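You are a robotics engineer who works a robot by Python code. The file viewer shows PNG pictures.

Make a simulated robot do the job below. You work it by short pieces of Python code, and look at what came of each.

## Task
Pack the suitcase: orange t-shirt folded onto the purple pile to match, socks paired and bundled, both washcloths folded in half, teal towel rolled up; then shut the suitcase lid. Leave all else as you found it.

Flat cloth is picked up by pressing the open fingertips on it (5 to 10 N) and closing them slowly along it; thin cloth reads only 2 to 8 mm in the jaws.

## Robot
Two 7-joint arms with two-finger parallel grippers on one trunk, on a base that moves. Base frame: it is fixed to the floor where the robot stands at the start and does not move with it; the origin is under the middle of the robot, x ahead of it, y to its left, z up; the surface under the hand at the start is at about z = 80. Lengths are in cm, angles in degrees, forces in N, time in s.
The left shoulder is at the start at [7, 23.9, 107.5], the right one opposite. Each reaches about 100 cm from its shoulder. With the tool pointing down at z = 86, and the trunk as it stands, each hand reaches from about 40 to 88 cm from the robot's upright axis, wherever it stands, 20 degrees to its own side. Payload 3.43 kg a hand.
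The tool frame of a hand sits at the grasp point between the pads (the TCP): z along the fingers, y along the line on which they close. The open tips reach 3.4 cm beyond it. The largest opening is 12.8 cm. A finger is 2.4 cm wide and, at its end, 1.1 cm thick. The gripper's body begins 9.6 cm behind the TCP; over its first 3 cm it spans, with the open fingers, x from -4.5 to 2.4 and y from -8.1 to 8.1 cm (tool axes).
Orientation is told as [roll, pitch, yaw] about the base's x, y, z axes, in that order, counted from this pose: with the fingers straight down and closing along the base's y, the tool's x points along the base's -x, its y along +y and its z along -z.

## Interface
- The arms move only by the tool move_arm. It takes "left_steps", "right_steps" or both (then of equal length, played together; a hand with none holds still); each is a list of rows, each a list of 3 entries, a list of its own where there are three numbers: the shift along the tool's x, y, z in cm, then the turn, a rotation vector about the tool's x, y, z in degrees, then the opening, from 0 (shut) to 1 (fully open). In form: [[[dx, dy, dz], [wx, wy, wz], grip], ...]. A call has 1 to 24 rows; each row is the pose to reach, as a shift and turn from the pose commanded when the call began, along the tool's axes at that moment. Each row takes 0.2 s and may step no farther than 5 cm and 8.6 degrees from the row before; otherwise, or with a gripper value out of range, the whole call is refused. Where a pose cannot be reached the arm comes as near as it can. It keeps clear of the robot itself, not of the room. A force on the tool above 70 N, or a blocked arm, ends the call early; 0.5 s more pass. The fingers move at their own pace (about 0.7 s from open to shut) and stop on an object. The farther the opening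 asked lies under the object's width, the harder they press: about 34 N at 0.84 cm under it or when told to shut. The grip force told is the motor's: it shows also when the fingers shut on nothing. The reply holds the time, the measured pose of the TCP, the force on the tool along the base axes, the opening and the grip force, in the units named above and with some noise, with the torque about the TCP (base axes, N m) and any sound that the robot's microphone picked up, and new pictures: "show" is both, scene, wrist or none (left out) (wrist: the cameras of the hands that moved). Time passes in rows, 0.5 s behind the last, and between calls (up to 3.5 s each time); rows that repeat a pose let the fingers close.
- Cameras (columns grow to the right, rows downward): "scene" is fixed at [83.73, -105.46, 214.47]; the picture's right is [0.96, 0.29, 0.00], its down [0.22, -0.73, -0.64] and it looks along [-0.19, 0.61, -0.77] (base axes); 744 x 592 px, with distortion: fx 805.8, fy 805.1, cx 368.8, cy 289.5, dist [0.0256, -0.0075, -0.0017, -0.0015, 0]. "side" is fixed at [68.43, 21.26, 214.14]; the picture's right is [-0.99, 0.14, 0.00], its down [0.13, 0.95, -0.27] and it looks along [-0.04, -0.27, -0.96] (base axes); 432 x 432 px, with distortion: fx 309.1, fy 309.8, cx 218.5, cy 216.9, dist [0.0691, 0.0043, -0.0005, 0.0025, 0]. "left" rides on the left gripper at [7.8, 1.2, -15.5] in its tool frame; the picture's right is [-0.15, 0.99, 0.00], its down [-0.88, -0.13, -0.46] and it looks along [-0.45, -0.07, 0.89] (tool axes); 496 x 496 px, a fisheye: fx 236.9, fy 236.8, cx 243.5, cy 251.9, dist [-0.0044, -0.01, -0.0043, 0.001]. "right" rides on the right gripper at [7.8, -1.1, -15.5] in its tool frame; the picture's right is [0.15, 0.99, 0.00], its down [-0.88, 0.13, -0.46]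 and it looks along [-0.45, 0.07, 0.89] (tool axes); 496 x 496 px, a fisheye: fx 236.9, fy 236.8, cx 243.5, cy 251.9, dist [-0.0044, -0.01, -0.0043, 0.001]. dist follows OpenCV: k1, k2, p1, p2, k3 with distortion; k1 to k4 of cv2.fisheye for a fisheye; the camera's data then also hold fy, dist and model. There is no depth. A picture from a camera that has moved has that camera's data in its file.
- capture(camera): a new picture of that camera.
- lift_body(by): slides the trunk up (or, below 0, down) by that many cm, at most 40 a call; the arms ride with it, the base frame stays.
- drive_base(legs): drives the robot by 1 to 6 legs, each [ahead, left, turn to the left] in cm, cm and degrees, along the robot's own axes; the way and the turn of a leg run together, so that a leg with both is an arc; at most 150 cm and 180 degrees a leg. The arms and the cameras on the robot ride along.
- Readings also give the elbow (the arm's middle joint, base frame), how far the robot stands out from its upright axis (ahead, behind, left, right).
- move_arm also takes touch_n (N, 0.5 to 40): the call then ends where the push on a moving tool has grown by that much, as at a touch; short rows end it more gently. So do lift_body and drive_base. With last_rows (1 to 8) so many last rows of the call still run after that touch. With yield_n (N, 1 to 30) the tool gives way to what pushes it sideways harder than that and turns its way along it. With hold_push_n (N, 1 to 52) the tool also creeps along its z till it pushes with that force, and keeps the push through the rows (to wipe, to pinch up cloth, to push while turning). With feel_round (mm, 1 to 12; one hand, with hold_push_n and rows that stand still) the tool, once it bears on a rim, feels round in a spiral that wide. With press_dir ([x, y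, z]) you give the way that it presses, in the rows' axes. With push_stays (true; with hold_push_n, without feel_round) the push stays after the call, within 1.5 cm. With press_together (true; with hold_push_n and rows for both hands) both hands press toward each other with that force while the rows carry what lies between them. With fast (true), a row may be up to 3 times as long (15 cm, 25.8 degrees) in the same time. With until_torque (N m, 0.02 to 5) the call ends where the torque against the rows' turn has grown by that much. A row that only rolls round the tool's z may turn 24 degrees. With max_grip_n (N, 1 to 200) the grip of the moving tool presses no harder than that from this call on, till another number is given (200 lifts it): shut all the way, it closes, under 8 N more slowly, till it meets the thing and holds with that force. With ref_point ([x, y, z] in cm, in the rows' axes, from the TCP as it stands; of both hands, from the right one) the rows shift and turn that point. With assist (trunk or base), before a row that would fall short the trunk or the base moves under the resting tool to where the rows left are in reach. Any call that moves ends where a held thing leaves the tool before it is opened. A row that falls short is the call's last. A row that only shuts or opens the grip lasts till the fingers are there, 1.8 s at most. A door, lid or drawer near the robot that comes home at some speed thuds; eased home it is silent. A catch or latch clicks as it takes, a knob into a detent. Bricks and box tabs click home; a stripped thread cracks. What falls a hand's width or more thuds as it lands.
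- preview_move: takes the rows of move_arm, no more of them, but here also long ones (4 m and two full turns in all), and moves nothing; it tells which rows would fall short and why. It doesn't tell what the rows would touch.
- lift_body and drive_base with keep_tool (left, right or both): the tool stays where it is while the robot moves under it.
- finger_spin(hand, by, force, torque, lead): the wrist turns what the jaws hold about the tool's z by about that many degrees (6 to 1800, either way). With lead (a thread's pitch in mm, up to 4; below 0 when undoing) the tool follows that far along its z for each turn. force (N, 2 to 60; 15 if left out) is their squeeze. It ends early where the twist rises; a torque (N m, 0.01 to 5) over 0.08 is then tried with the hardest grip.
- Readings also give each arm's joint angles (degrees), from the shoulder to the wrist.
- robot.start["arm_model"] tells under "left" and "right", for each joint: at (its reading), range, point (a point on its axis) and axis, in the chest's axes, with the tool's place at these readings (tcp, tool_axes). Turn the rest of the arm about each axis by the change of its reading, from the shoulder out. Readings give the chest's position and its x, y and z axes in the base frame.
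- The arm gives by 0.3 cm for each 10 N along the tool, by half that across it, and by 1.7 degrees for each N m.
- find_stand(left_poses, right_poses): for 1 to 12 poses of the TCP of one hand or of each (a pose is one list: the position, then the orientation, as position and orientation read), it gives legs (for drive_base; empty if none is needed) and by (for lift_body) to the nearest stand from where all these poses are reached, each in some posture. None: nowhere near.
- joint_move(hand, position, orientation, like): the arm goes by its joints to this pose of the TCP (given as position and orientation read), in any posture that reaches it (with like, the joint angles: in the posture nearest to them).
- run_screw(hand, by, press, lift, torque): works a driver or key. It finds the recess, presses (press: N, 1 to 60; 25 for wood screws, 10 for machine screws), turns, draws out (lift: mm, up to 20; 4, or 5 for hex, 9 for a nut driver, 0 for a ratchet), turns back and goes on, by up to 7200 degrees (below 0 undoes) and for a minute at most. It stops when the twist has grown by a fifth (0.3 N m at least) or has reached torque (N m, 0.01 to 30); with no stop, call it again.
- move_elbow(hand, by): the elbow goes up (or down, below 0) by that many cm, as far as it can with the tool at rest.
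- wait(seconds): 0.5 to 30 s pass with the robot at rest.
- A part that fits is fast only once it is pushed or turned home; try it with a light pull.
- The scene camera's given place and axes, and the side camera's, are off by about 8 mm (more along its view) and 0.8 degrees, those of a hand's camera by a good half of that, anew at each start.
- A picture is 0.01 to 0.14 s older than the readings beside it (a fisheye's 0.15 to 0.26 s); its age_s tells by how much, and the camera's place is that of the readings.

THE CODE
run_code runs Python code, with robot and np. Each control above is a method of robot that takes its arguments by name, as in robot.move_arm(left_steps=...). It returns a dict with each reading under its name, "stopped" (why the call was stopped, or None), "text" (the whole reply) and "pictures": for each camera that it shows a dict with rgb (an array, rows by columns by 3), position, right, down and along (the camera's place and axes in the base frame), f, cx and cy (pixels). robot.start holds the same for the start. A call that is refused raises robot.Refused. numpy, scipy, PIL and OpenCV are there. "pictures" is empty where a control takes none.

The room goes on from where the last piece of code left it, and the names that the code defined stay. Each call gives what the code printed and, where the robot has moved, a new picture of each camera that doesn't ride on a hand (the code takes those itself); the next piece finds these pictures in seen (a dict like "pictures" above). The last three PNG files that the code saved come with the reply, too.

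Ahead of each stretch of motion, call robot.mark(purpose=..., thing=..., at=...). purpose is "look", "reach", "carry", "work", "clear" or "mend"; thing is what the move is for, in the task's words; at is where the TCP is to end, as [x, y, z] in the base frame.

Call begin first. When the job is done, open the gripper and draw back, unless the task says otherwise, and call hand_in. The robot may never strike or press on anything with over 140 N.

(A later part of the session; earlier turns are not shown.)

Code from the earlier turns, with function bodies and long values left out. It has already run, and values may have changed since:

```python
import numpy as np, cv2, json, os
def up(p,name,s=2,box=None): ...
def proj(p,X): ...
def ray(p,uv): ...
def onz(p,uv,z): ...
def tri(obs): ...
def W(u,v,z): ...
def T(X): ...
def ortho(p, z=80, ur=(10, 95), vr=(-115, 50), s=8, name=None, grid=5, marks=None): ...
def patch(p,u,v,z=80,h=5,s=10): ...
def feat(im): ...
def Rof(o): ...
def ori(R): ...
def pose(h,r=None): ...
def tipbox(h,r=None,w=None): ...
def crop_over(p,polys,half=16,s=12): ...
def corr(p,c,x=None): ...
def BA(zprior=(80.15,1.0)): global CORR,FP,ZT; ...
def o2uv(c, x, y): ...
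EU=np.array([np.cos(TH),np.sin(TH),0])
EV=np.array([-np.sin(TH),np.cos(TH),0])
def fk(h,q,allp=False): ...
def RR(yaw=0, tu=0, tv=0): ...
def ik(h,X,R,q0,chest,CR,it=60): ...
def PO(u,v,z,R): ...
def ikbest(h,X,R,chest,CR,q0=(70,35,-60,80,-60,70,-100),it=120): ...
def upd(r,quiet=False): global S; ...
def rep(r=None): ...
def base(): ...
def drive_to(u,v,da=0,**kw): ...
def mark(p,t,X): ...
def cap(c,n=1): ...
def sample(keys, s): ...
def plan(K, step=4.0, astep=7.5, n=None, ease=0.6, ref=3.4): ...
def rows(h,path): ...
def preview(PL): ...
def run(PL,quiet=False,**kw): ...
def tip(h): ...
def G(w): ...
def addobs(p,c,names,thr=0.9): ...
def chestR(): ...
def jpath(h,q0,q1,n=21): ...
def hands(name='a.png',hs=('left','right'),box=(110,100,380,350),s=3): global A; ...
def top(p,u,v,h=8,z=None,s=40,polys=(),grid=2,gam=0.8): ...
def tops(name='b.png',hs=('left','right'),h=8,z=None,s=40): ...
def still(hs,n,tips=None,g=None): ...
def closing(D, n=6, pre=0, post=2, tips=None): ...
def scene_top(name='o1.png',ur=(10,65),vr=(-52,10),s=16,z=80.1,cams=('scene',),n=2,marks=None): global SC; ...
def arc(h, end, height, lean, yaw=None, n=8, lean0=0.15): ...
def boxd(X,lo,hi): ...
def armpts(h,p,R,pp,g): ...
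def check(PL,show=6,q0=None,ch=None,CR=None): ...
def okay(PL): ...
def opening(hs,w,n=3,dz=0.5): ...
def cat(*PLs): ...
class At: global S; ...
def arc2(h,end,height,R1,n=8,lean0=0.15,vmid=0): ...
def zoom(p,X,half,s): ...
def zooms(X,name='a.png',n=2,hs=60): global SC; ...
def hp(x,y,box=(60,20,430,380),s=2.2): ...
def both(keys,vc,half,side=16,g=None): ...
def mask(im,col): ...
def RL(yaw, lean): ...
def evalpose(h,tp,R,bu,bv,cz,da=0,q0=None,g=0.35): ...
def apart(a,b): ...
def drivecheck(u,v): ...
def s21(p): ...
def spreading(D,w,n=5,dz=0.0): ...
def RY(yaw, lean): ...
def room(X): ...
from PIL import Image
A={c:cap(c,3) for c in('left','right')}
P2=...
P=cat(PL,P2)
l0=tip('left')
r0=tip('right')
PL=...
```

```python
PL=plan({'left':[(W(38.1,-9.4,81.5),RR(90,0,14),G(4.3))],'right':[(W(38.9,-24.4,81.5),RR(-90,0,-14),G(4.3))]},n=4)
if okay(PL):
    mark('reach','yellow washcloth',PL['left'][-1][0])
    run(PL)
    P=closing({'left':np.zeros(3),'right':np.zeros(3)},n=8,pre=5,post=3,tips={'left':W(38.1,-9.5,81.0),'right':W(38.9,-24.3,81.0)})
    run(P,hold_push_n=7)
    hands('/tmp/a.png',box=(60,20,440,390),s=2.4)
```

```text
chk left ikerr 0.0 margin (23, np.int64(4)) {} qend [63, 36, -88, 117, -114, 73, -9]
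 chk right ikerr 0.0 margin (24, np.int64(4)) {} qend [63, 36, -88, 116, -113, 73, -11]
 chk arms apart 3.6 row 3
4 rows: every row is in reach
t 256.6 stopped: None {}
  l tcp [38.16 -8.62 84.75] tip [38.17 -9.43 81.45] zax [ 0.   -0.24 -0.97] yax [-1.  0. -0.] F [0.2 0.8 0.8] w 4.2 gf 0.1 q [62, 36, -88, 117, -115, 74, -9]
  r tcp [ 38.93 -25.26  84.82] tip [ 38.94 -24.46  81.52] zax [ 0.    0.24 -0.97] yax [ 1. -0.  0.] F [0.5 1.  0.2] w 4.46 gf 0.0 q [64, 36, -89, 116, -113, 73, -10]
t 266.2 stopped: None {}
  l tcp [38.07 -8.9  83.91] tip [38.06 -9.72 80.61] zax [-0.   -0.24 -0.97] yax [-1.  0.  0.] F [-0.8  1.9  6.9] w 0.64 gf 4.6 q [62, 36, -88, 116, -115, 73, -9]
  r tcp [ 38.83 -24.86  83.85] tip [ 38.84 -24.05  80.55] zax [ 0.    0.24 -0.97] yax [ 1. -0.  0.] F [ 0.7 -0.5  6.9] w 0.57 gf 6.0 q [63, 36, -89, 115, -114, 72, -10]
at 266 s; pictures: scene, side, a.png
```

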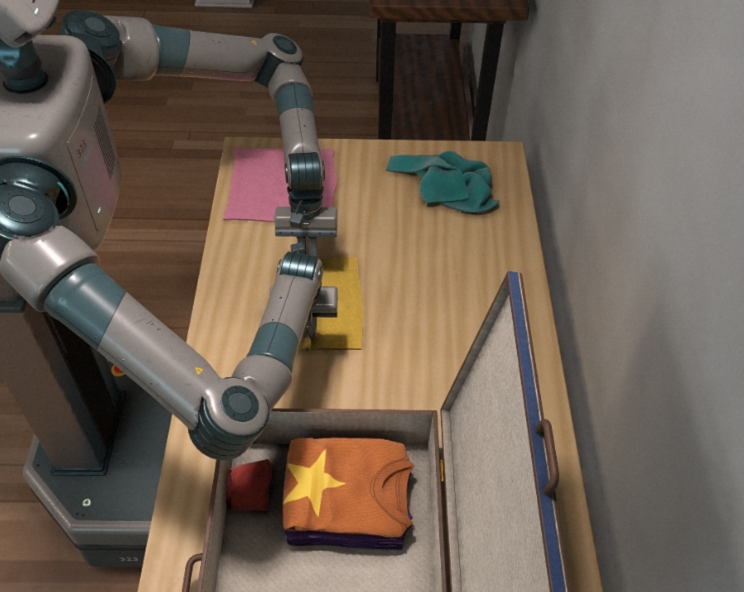

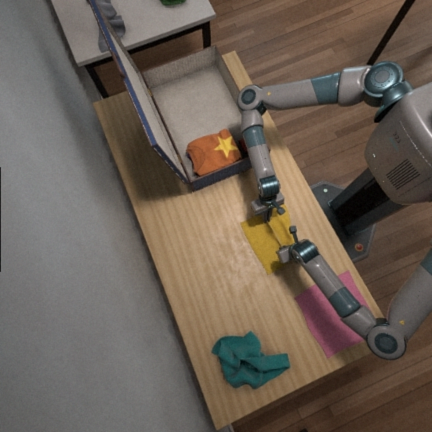

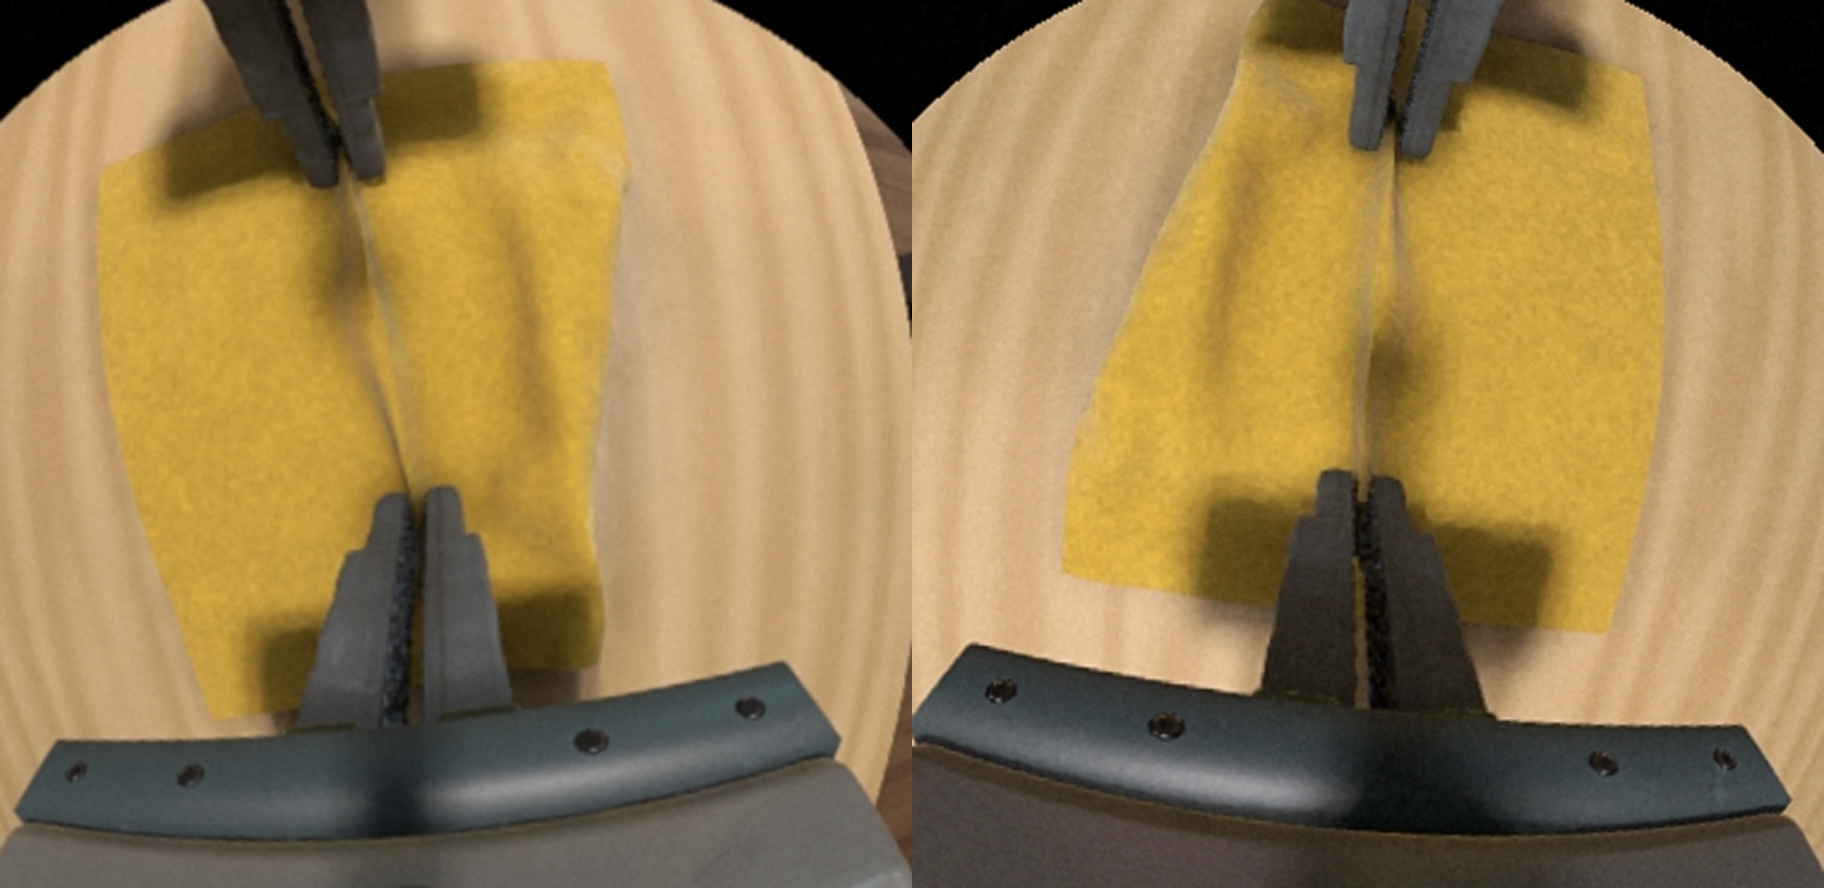

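```python
l0=tip('left');r0=tip('right')
path=[(40.5,86),(44.5,94),(47,106)]
PL=plan({'left':[(W(u,-9.5,z),None,None) for u,z in path],'right':[(W(u,-24.3,z),None,None) for u,z in path]},step=2.5)
if okay(PL):
    mark('work','yellow washcloth',PL['left'][-1][0])
    run(PL)
    hands('/tmp/a.png',box=(60,20,440,390),s=2.4)
    zooms(W(47,-17,100),'/tmp/c.png',n=3,hs=60)
```

```text
chk left ikerr 0.0 margin (26, np.int64(6)) {} qend [85, 33, -75, 108, -87, 89, -15]
 chk right ikerr 0.0 margin (27, np.int64(6)) {} qend [85, 33, -76, 108, -87, 88, -15]
 chk arms apart 2.8 row 0
13 rows: every row is in reach
t 269.5 stopped: None {}
  l tcp [ 46.85  -8.62 109.05] tip [ 46.87  -9.42 105.75] zax [ 0.01 -0.24 -0.97] yax [-1.   -0.   -0.01] F [ 0.8  1.1 -0.3] w 0.4 gf 34.3 q [85, 33, -75, 109, -87, 89, -14]
  r tcp [ 47.13 -25.15 108.95] tip [ 47.13 -24.33 105.65] zax [ 0.    0.24 -0.97] yax [ 1. -0. -0.] F [ 0.4  0.7 -0.5] w 0.54 gf 4.9 q [85, 34, -76, 109, -87, 88, -15]
at 270 s; pictures: scene, side, a.png, c.png
```

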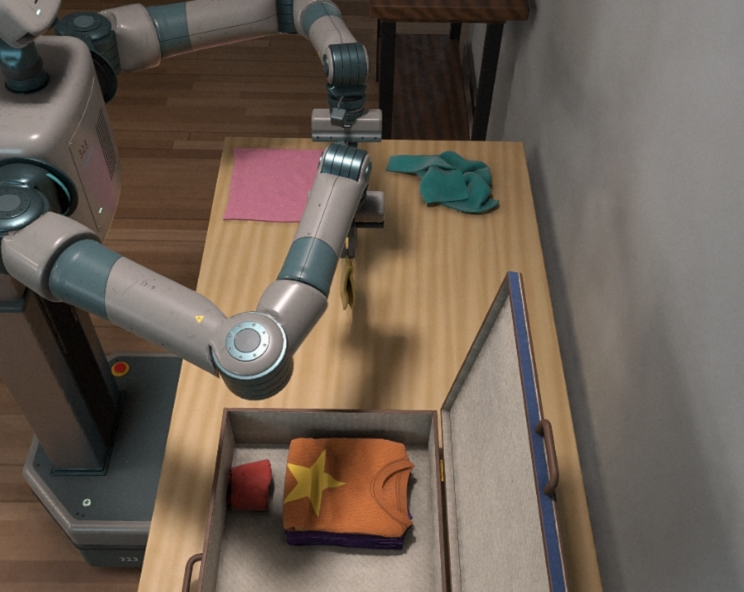

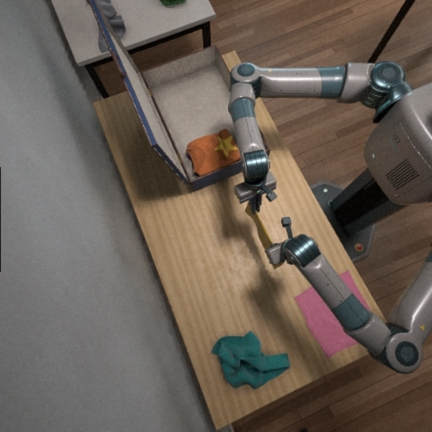

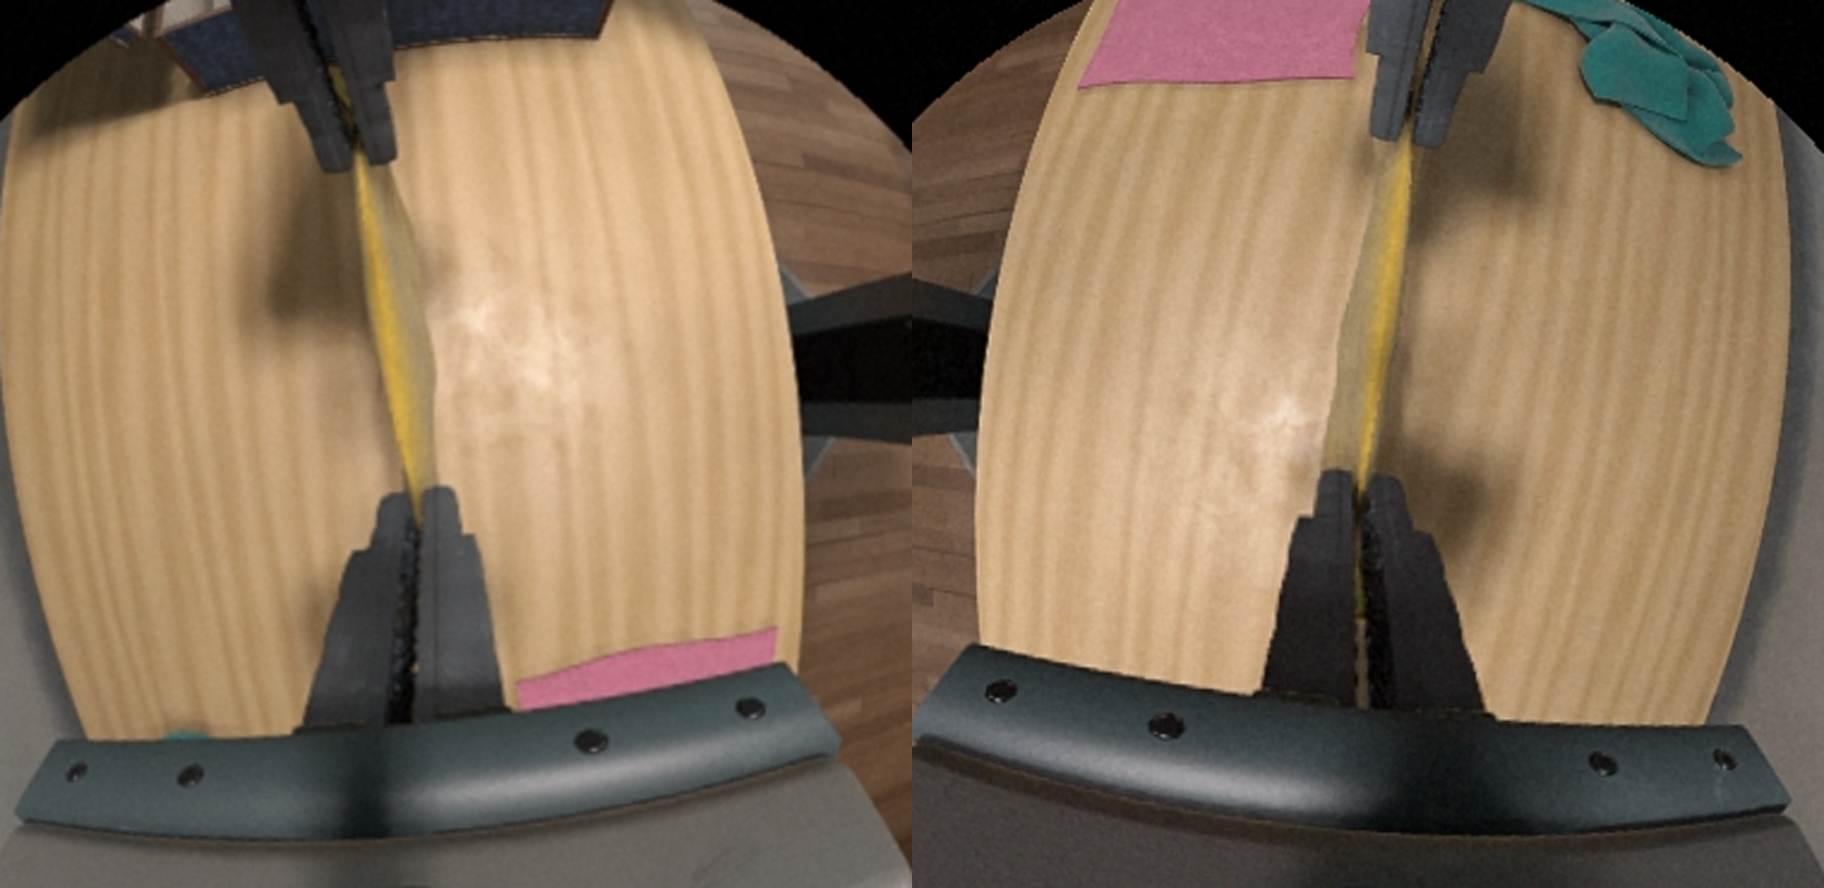

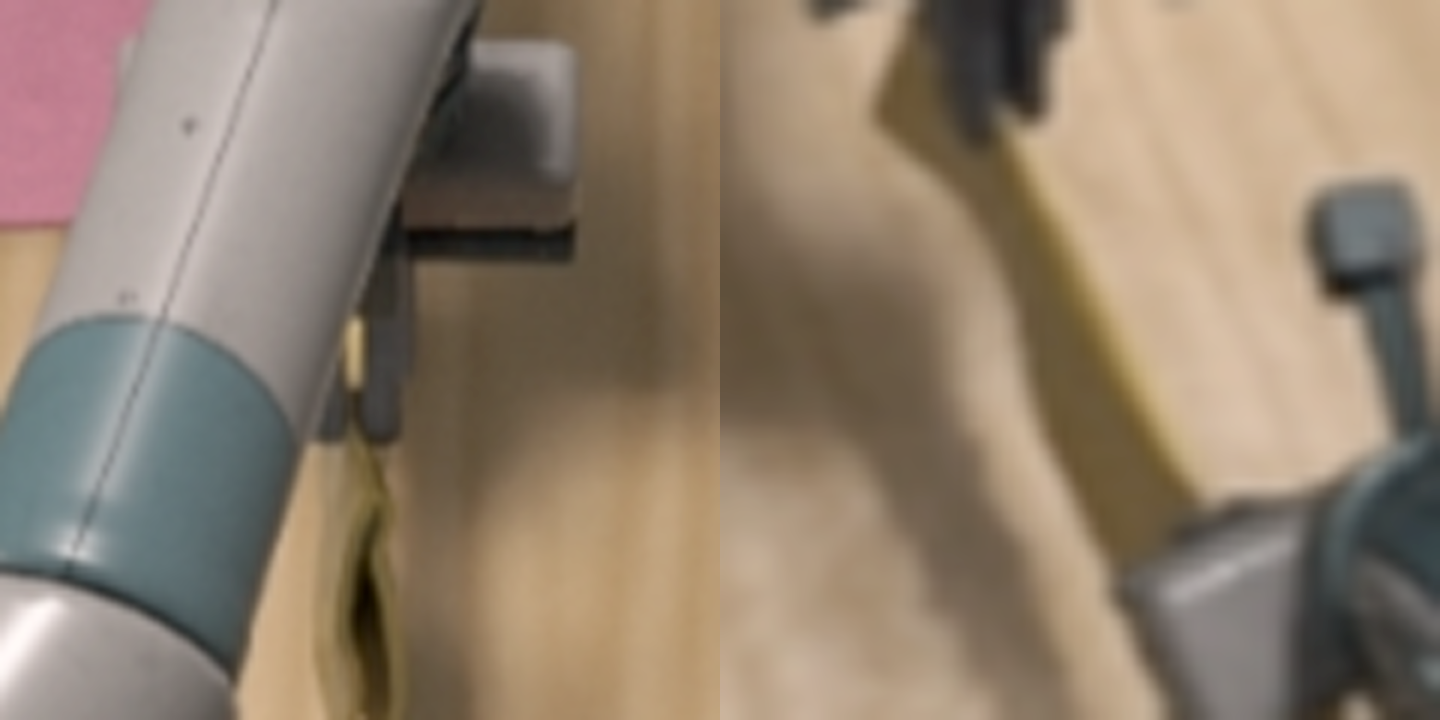

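```python
zooms(W(47,-22,96),'/tmp/c.png',n=4,hs=40)
if drivecheck(-9.6,-88.9)>2:
    mark('carry','yellow washcloth',W(47,-82,109))
    drive_to(-9.6,-88.9)
    hands('/tmp/a.png',box=(20,0,476,400),s=2)
    zooms(W(47,-89,100),'/tmp/d.png',n=4,hs=80)
```

```text
drive clearance {'case': 15.9, 'lid': 13.1, 'wall': 37.8, 'table': 27.7, 'sidetable': 36.2}
t 274.0 stopped: None {}
  l tcp [ 46.59 -81.34 109.04] tip [ 46.61 -82.15 105.74] zax [ 0.   -0.24 -0.97] yax [-1.    0.01 -0.01] F [ 0.4  0.5 -0.1] w 0.4 gf 33.6 q [85, 33, -75, 109, -87, 89, -14]
  r tcp [ 46.71 -97.87 108.95] tip [ 46.72 -97.06 105.65] zax [ 0.    0.24 -0.97] yax [ 1.   -0.01  0.  ] F [ 0.2  0.8 -0.6] w 0.54 gf 4.5 q [85, 34, -76, 109, -87, 88, -15]
base (array([ -9.68616817, -89.2712039 ]), np.float64(-0.5499999999999989)) [16.1, -88.02, 127.43]
at 274 s; pictures: scene, side, c.png, a.png, d.png
```

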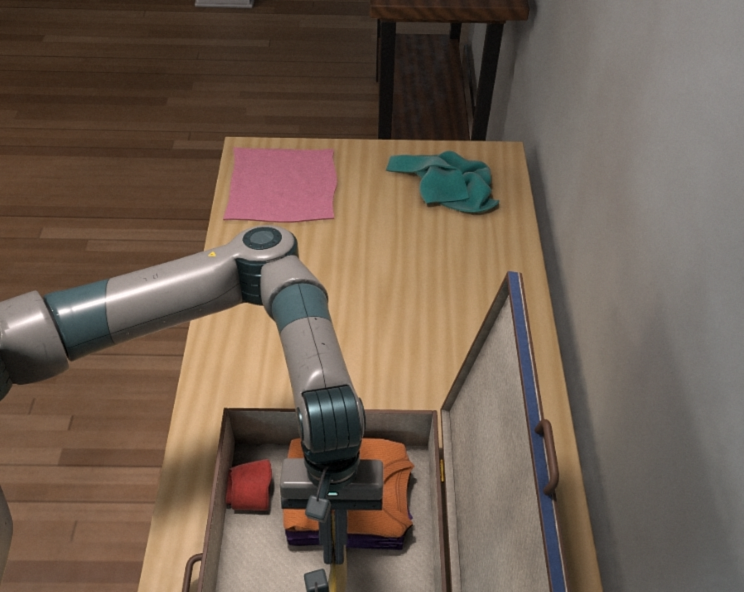

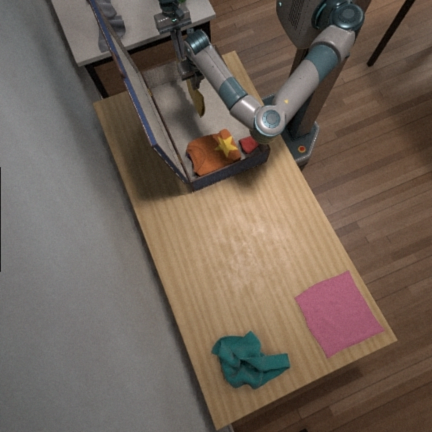

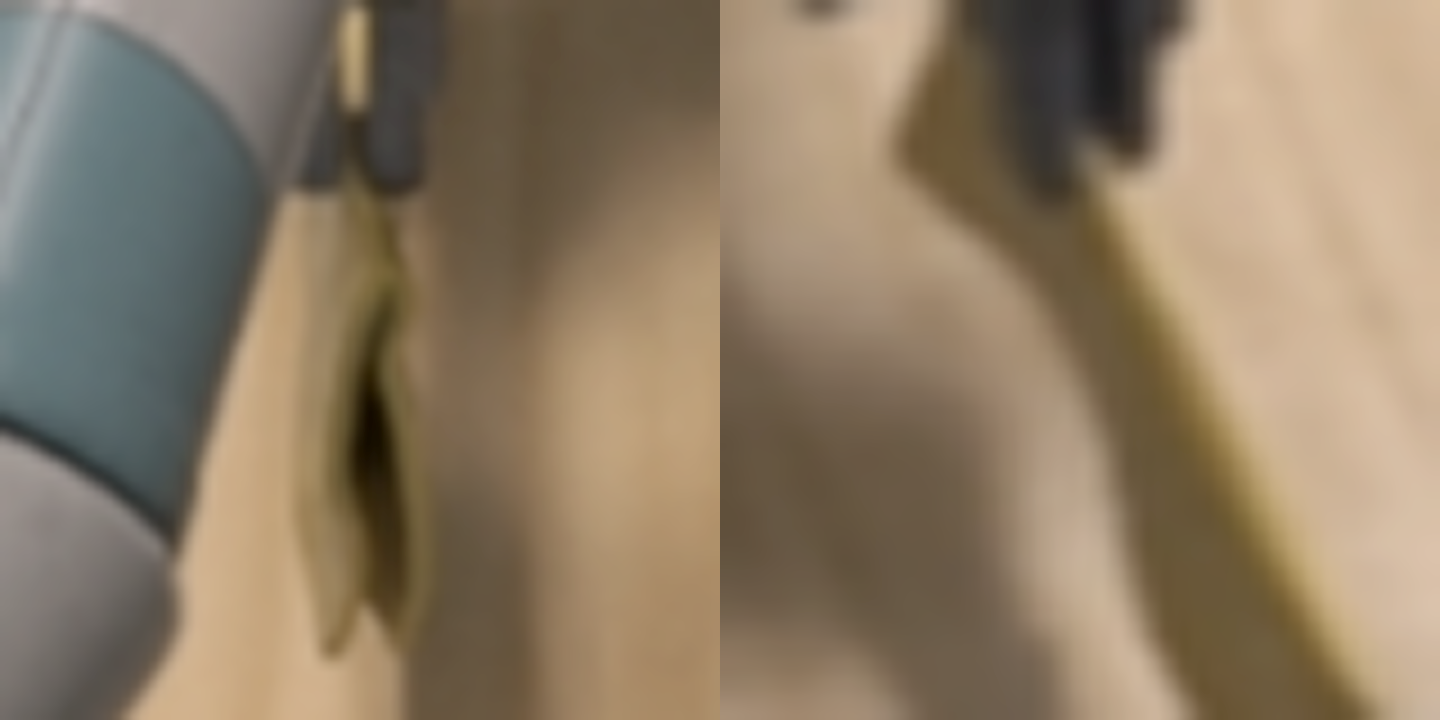

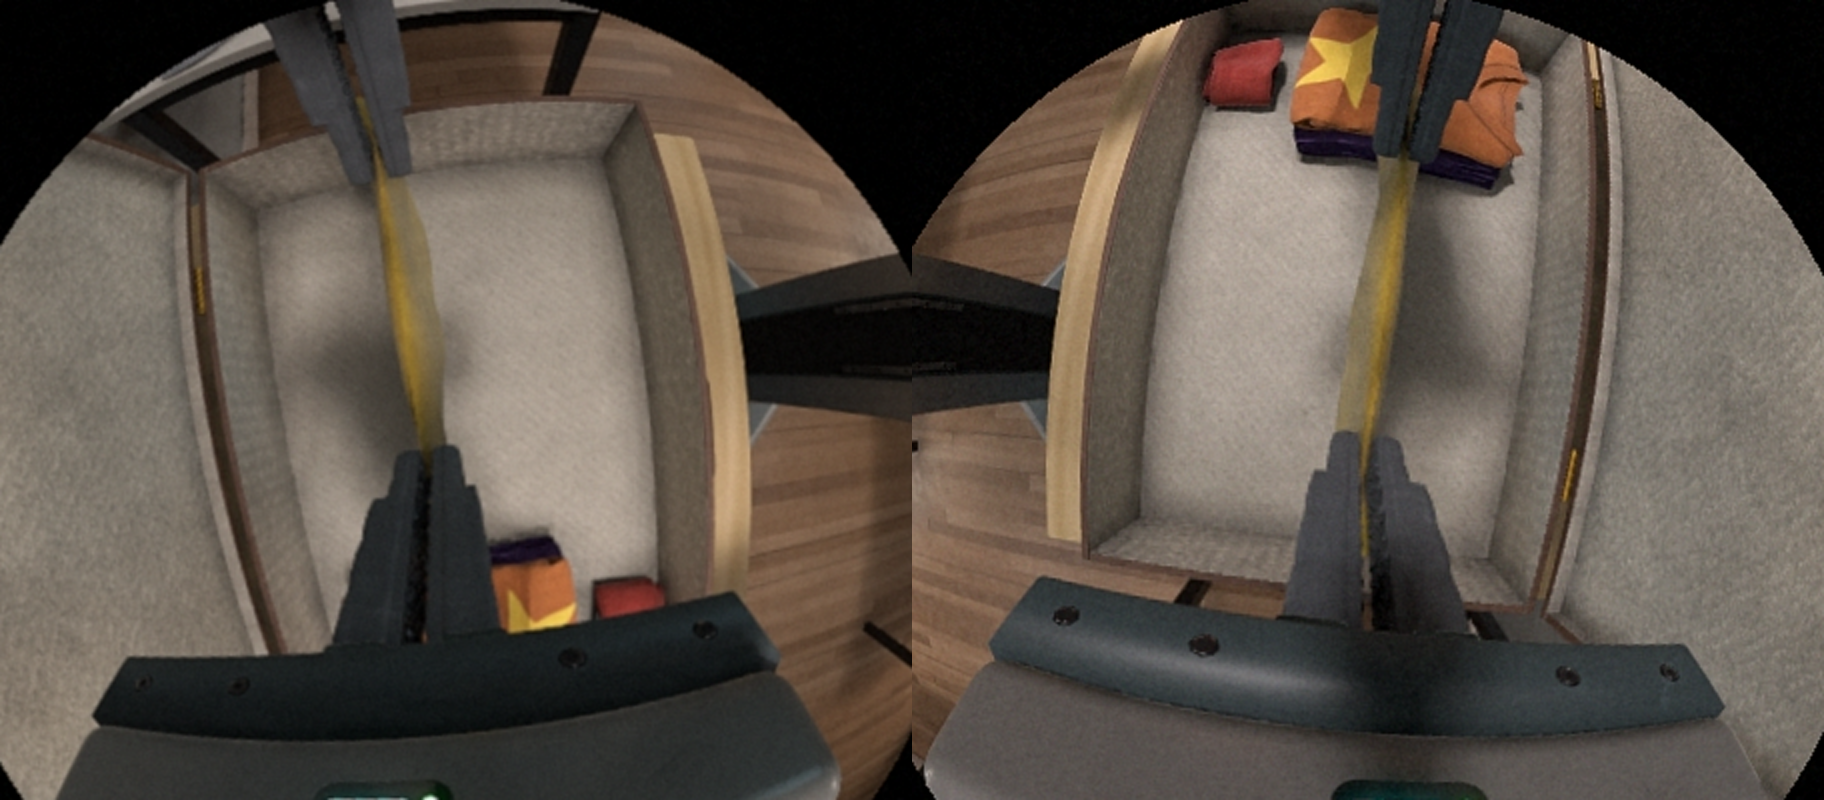

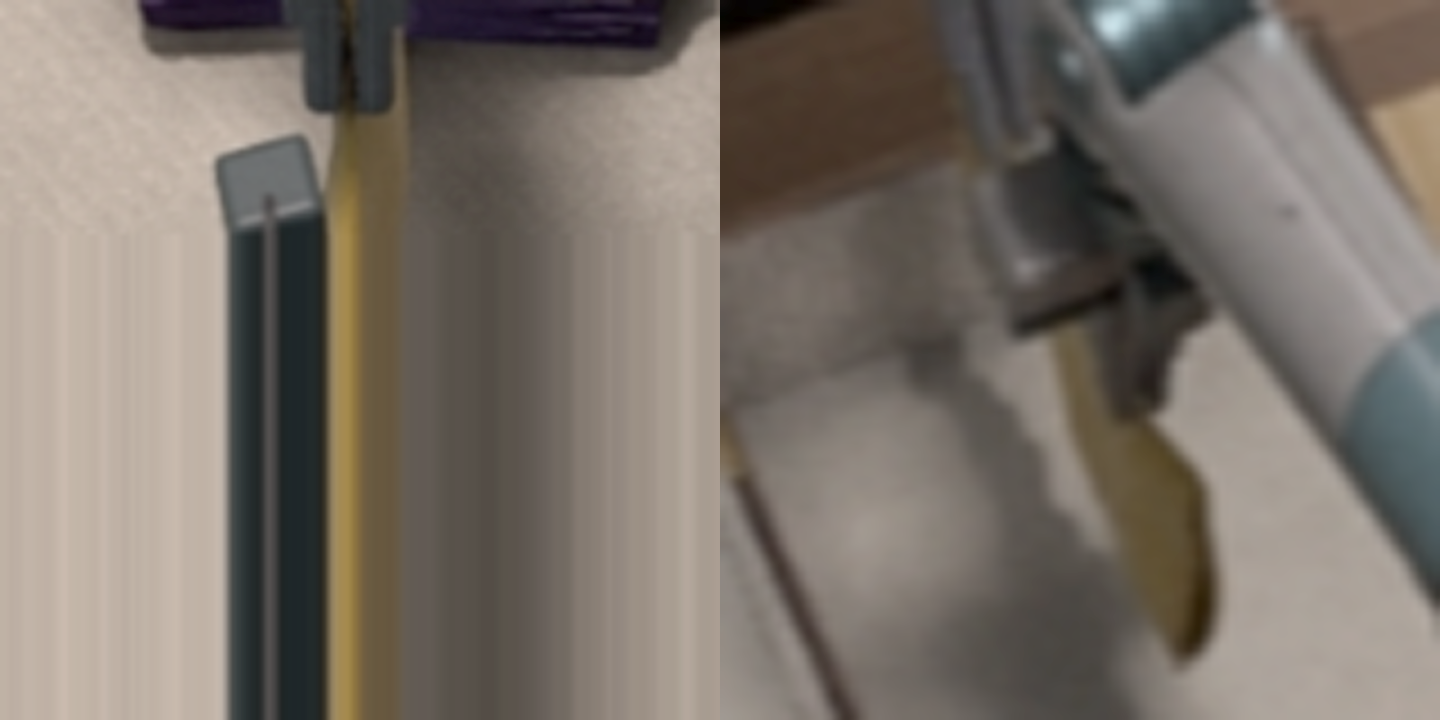

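```python
keys=[(56,103,-16),(60.2,96.5,-25),(59.6,93,-26),(56.5,89.3,-28),(53,85,-31),(50,82.4,-33)]
PL=plan(both(keys,-89.6,7.45,side=13),step=2.2)
print(len(PL['left']))
if okay(PL):
    mark('carry','yellow washcloth',PL['left'][-1][0])
    run(PL)
    hands('/tmp/a.png',box=(20,0,476,400),s=2)
    Image.fromarray(np.hstack([top(A[c],52,-89,18,81.3,24,tipbox('left')+tipbox('right')) for c in('left','right')])).save('/tmp/b.png')
```

```text
18
 chk left ikerr 0.1 margin (10, np.int64(5)) {'case': (4.2, 'finger', 10), 'lid': (4.2, 'finger', 9)} qend [59, 35, -90, 118, -154, 71, 1]
 chk right ikerr 0.1 margin (11, np.int64(5)) {'case': (4.1, 'body', 17), 'lid': (4.2, 'finger', 9)} qend [59, 36, -91, 117, -153, 70, 0]
 chk arms apart 2.0 row 17
18 rows: every row is in reach
t 278.8 stopped: None {}
  l tcp [ 48.18 -81.54  85.22] tip [ 50.01 -82.26  82.44] zax [ 0.54 -0.21 -0.82] yax [-0.84 -0.06 -0.54] F [-0.7 -0.8 -0.4] w 0.39 gf 34.6 q [59, 35, -89, 118, -154, 72, 0]
  r tcp [ 48.19 -97.77  85.14] tip [ 50.01 -97.04  82.36] zax [ 0.54  0.21 -0.82] yax [ 0.84 -0.06  0.54] F [ 1.1 -0.3 -0.3] w 0.52 gf 4.1 q [59, 36, -90, 118, -153, 70, -1]
at 279 s; pictures: scene, side, a.png, b.png
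```

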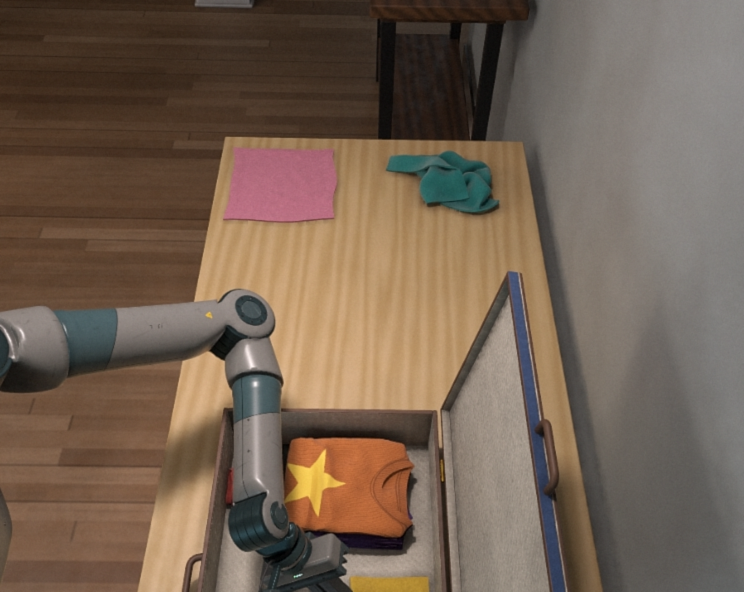

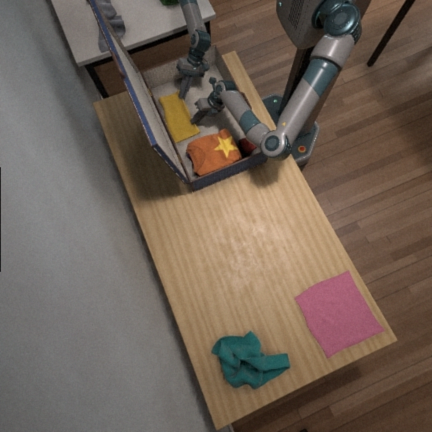

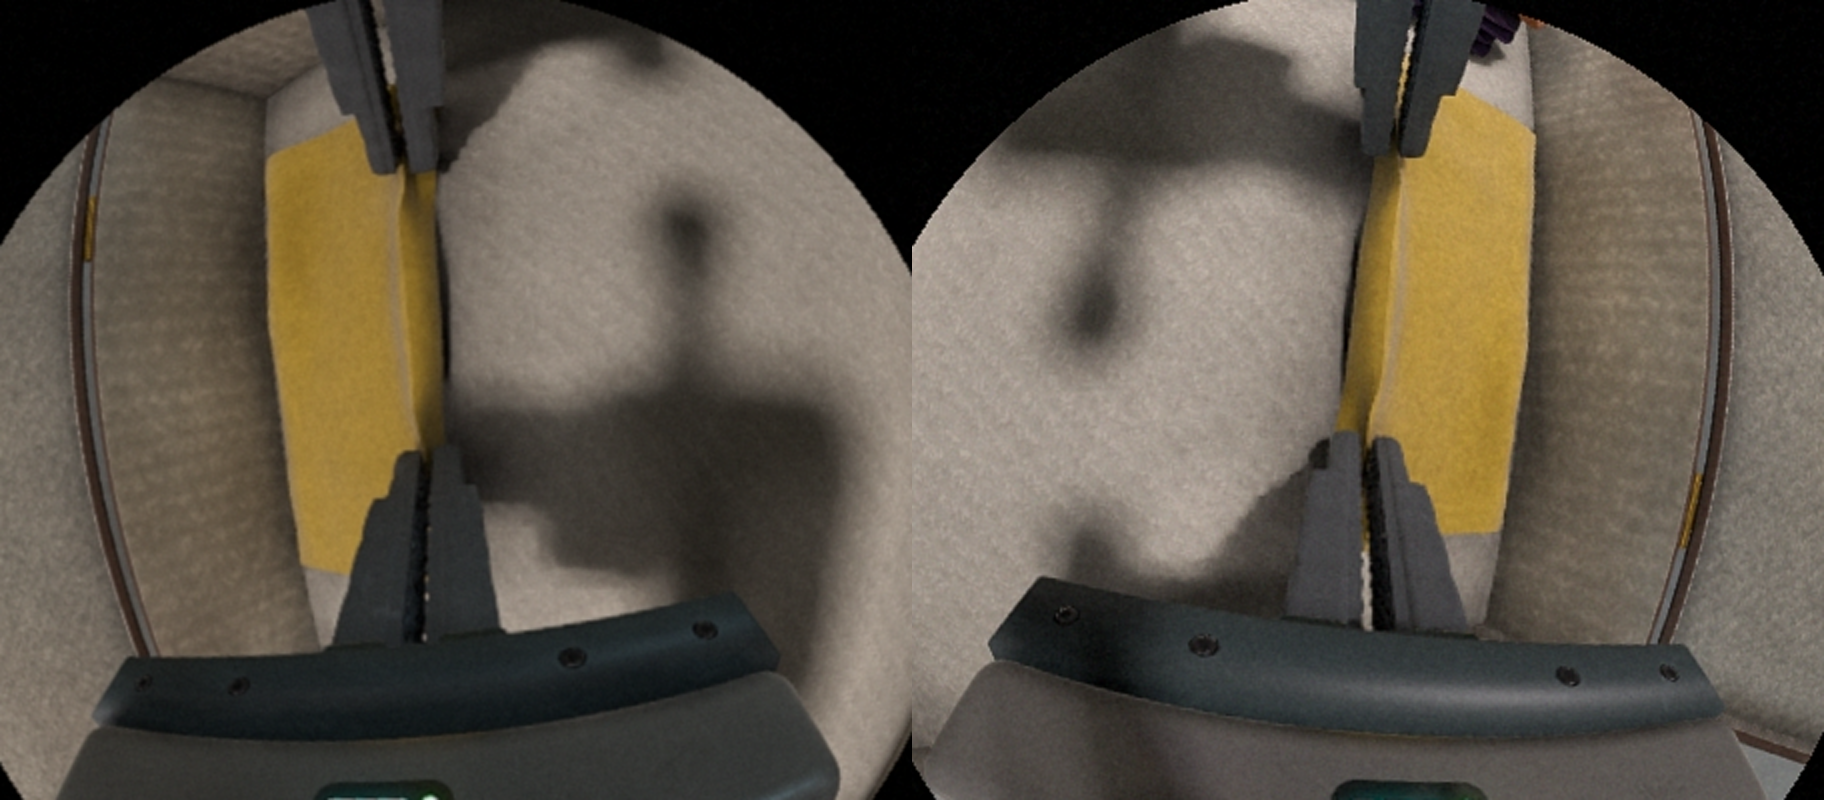

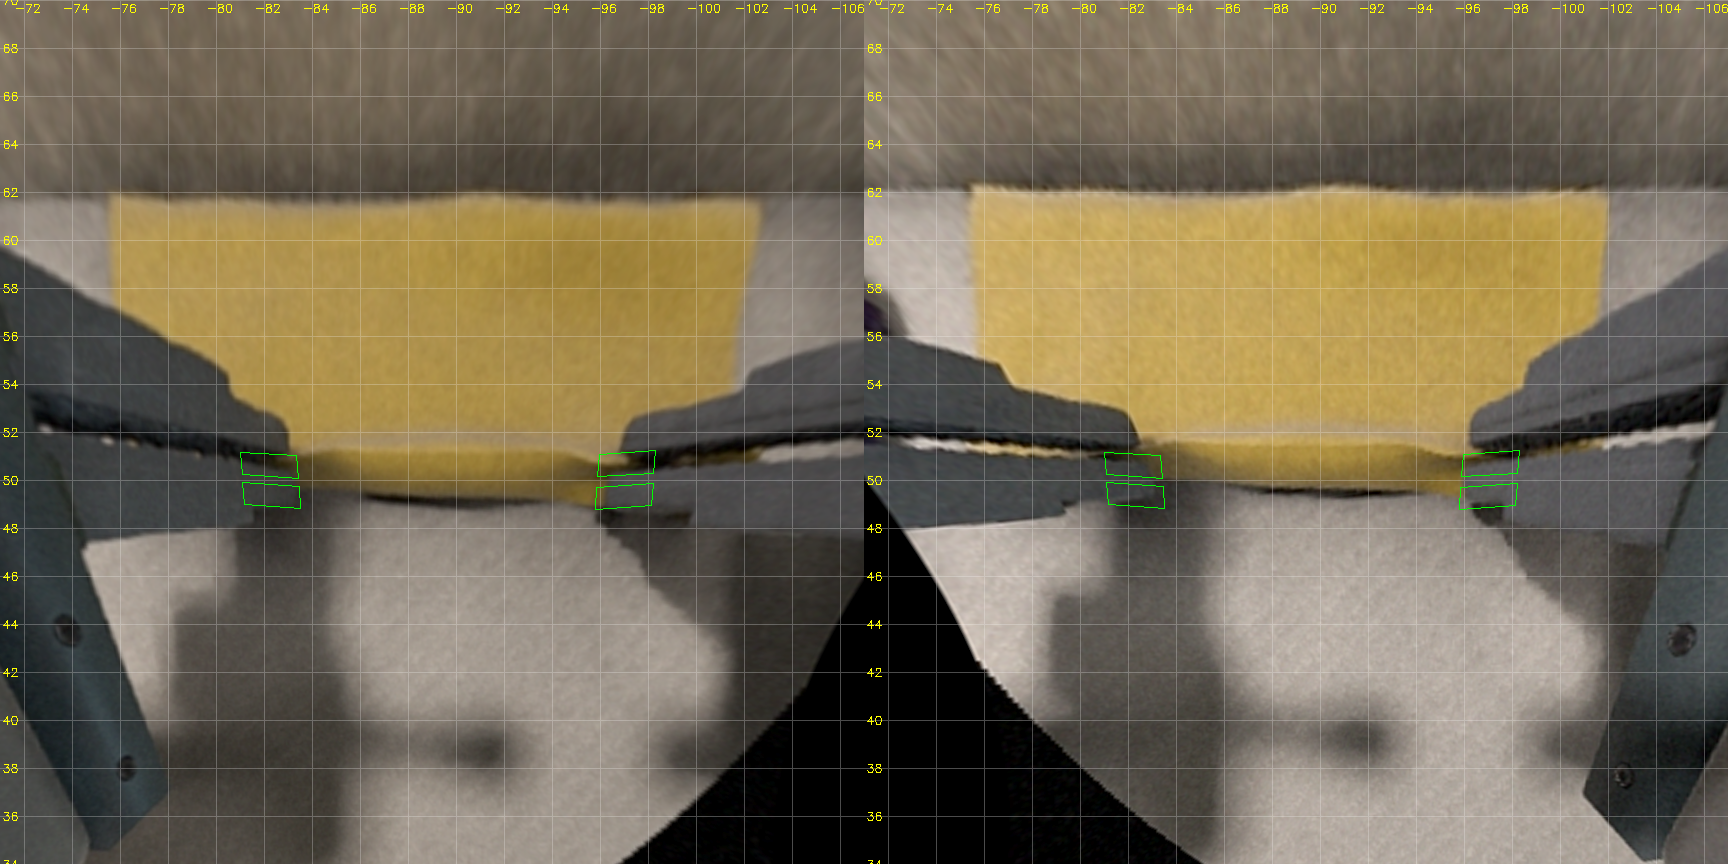

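```python
P1=plan(both([(49.0,82.5,-33)],-89.6,7.45,side=13),n=2)
with At(P1):
    P2=plan(both([(48.4,83.2,-33)],-89.6,7.45,side=13,g=G(3.2)),n=2)
P2=cat(P2,{h:[P2[h][-1]]*2 for h in P2})
with At(cat(P1,P2)):
    P3=plan({'left':[(W(45.5,-81.4,87),None,None),(W(41,-80.5,97),RR(90,-10,11),G(4.3))],'right':[(W(45.5,-97.8,87),None,None),(W(41,-98.7,97),RR(-90,-10,-11),G(4.3))]})
P=cat(P1,P2,P3)
if okay(P):
    mark('clear','yellow washcloth',P['left'][-1][0])
    run(P)
    hands('/tmp/a.png',box=(20,0,476,400),s=2)
    Image.fromarray(np.hstack([top(A[c],52,-89,18,81.5,24) for c in('left','right')])).save('/tmp/b.png')
    scene_top('/tmp/o1.png',ur=(10,50),vr=(2,42),s=20,z=80.3,cams=('scene','side'),n=4)
```

```text
chk left ikerr 0.0 margin (9, np.int64(5)) {'case': (4.9, 'body', 7)} qend [74, 37, -78, 127, -108, 88, -2]
 chk right ikerr 0.0 margin (10, np.int64(5)) {'case': (4.0, 'body', 6)} qend [75, 38, -79, 127, -108, 87, -3]
 chk arms apart 2.0 row 0
12 rows: every row is in reach
t 281.8 stopped: None {}
  l tcp [ 40.33 -79.79 100.18] tip [ 40.92 -80.44  96.9 ] zax [ 0.18 -0.19 -0.97] yax [-0.98 -0.02 -0.18] F [ 0.1  0.4 -0.4] w 4.24 gf 0.0 q [75, 38, -79, 128, -109, 87, -1]
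  r tcp [ 40.37 -99.32 100.34] tip [ 40.97 -98.67  97.06] zax [ 0.18  0.19 -0.97] yax [ 0.98 -0.02  0.18] F [ 0.7  0.6 -0.6] w 4.17 gf 0.0 q [76, 38, -80, 128, -108, 86, -2]
at 282 s; pictures: scene, side, a.png, b.png, o1.png
```

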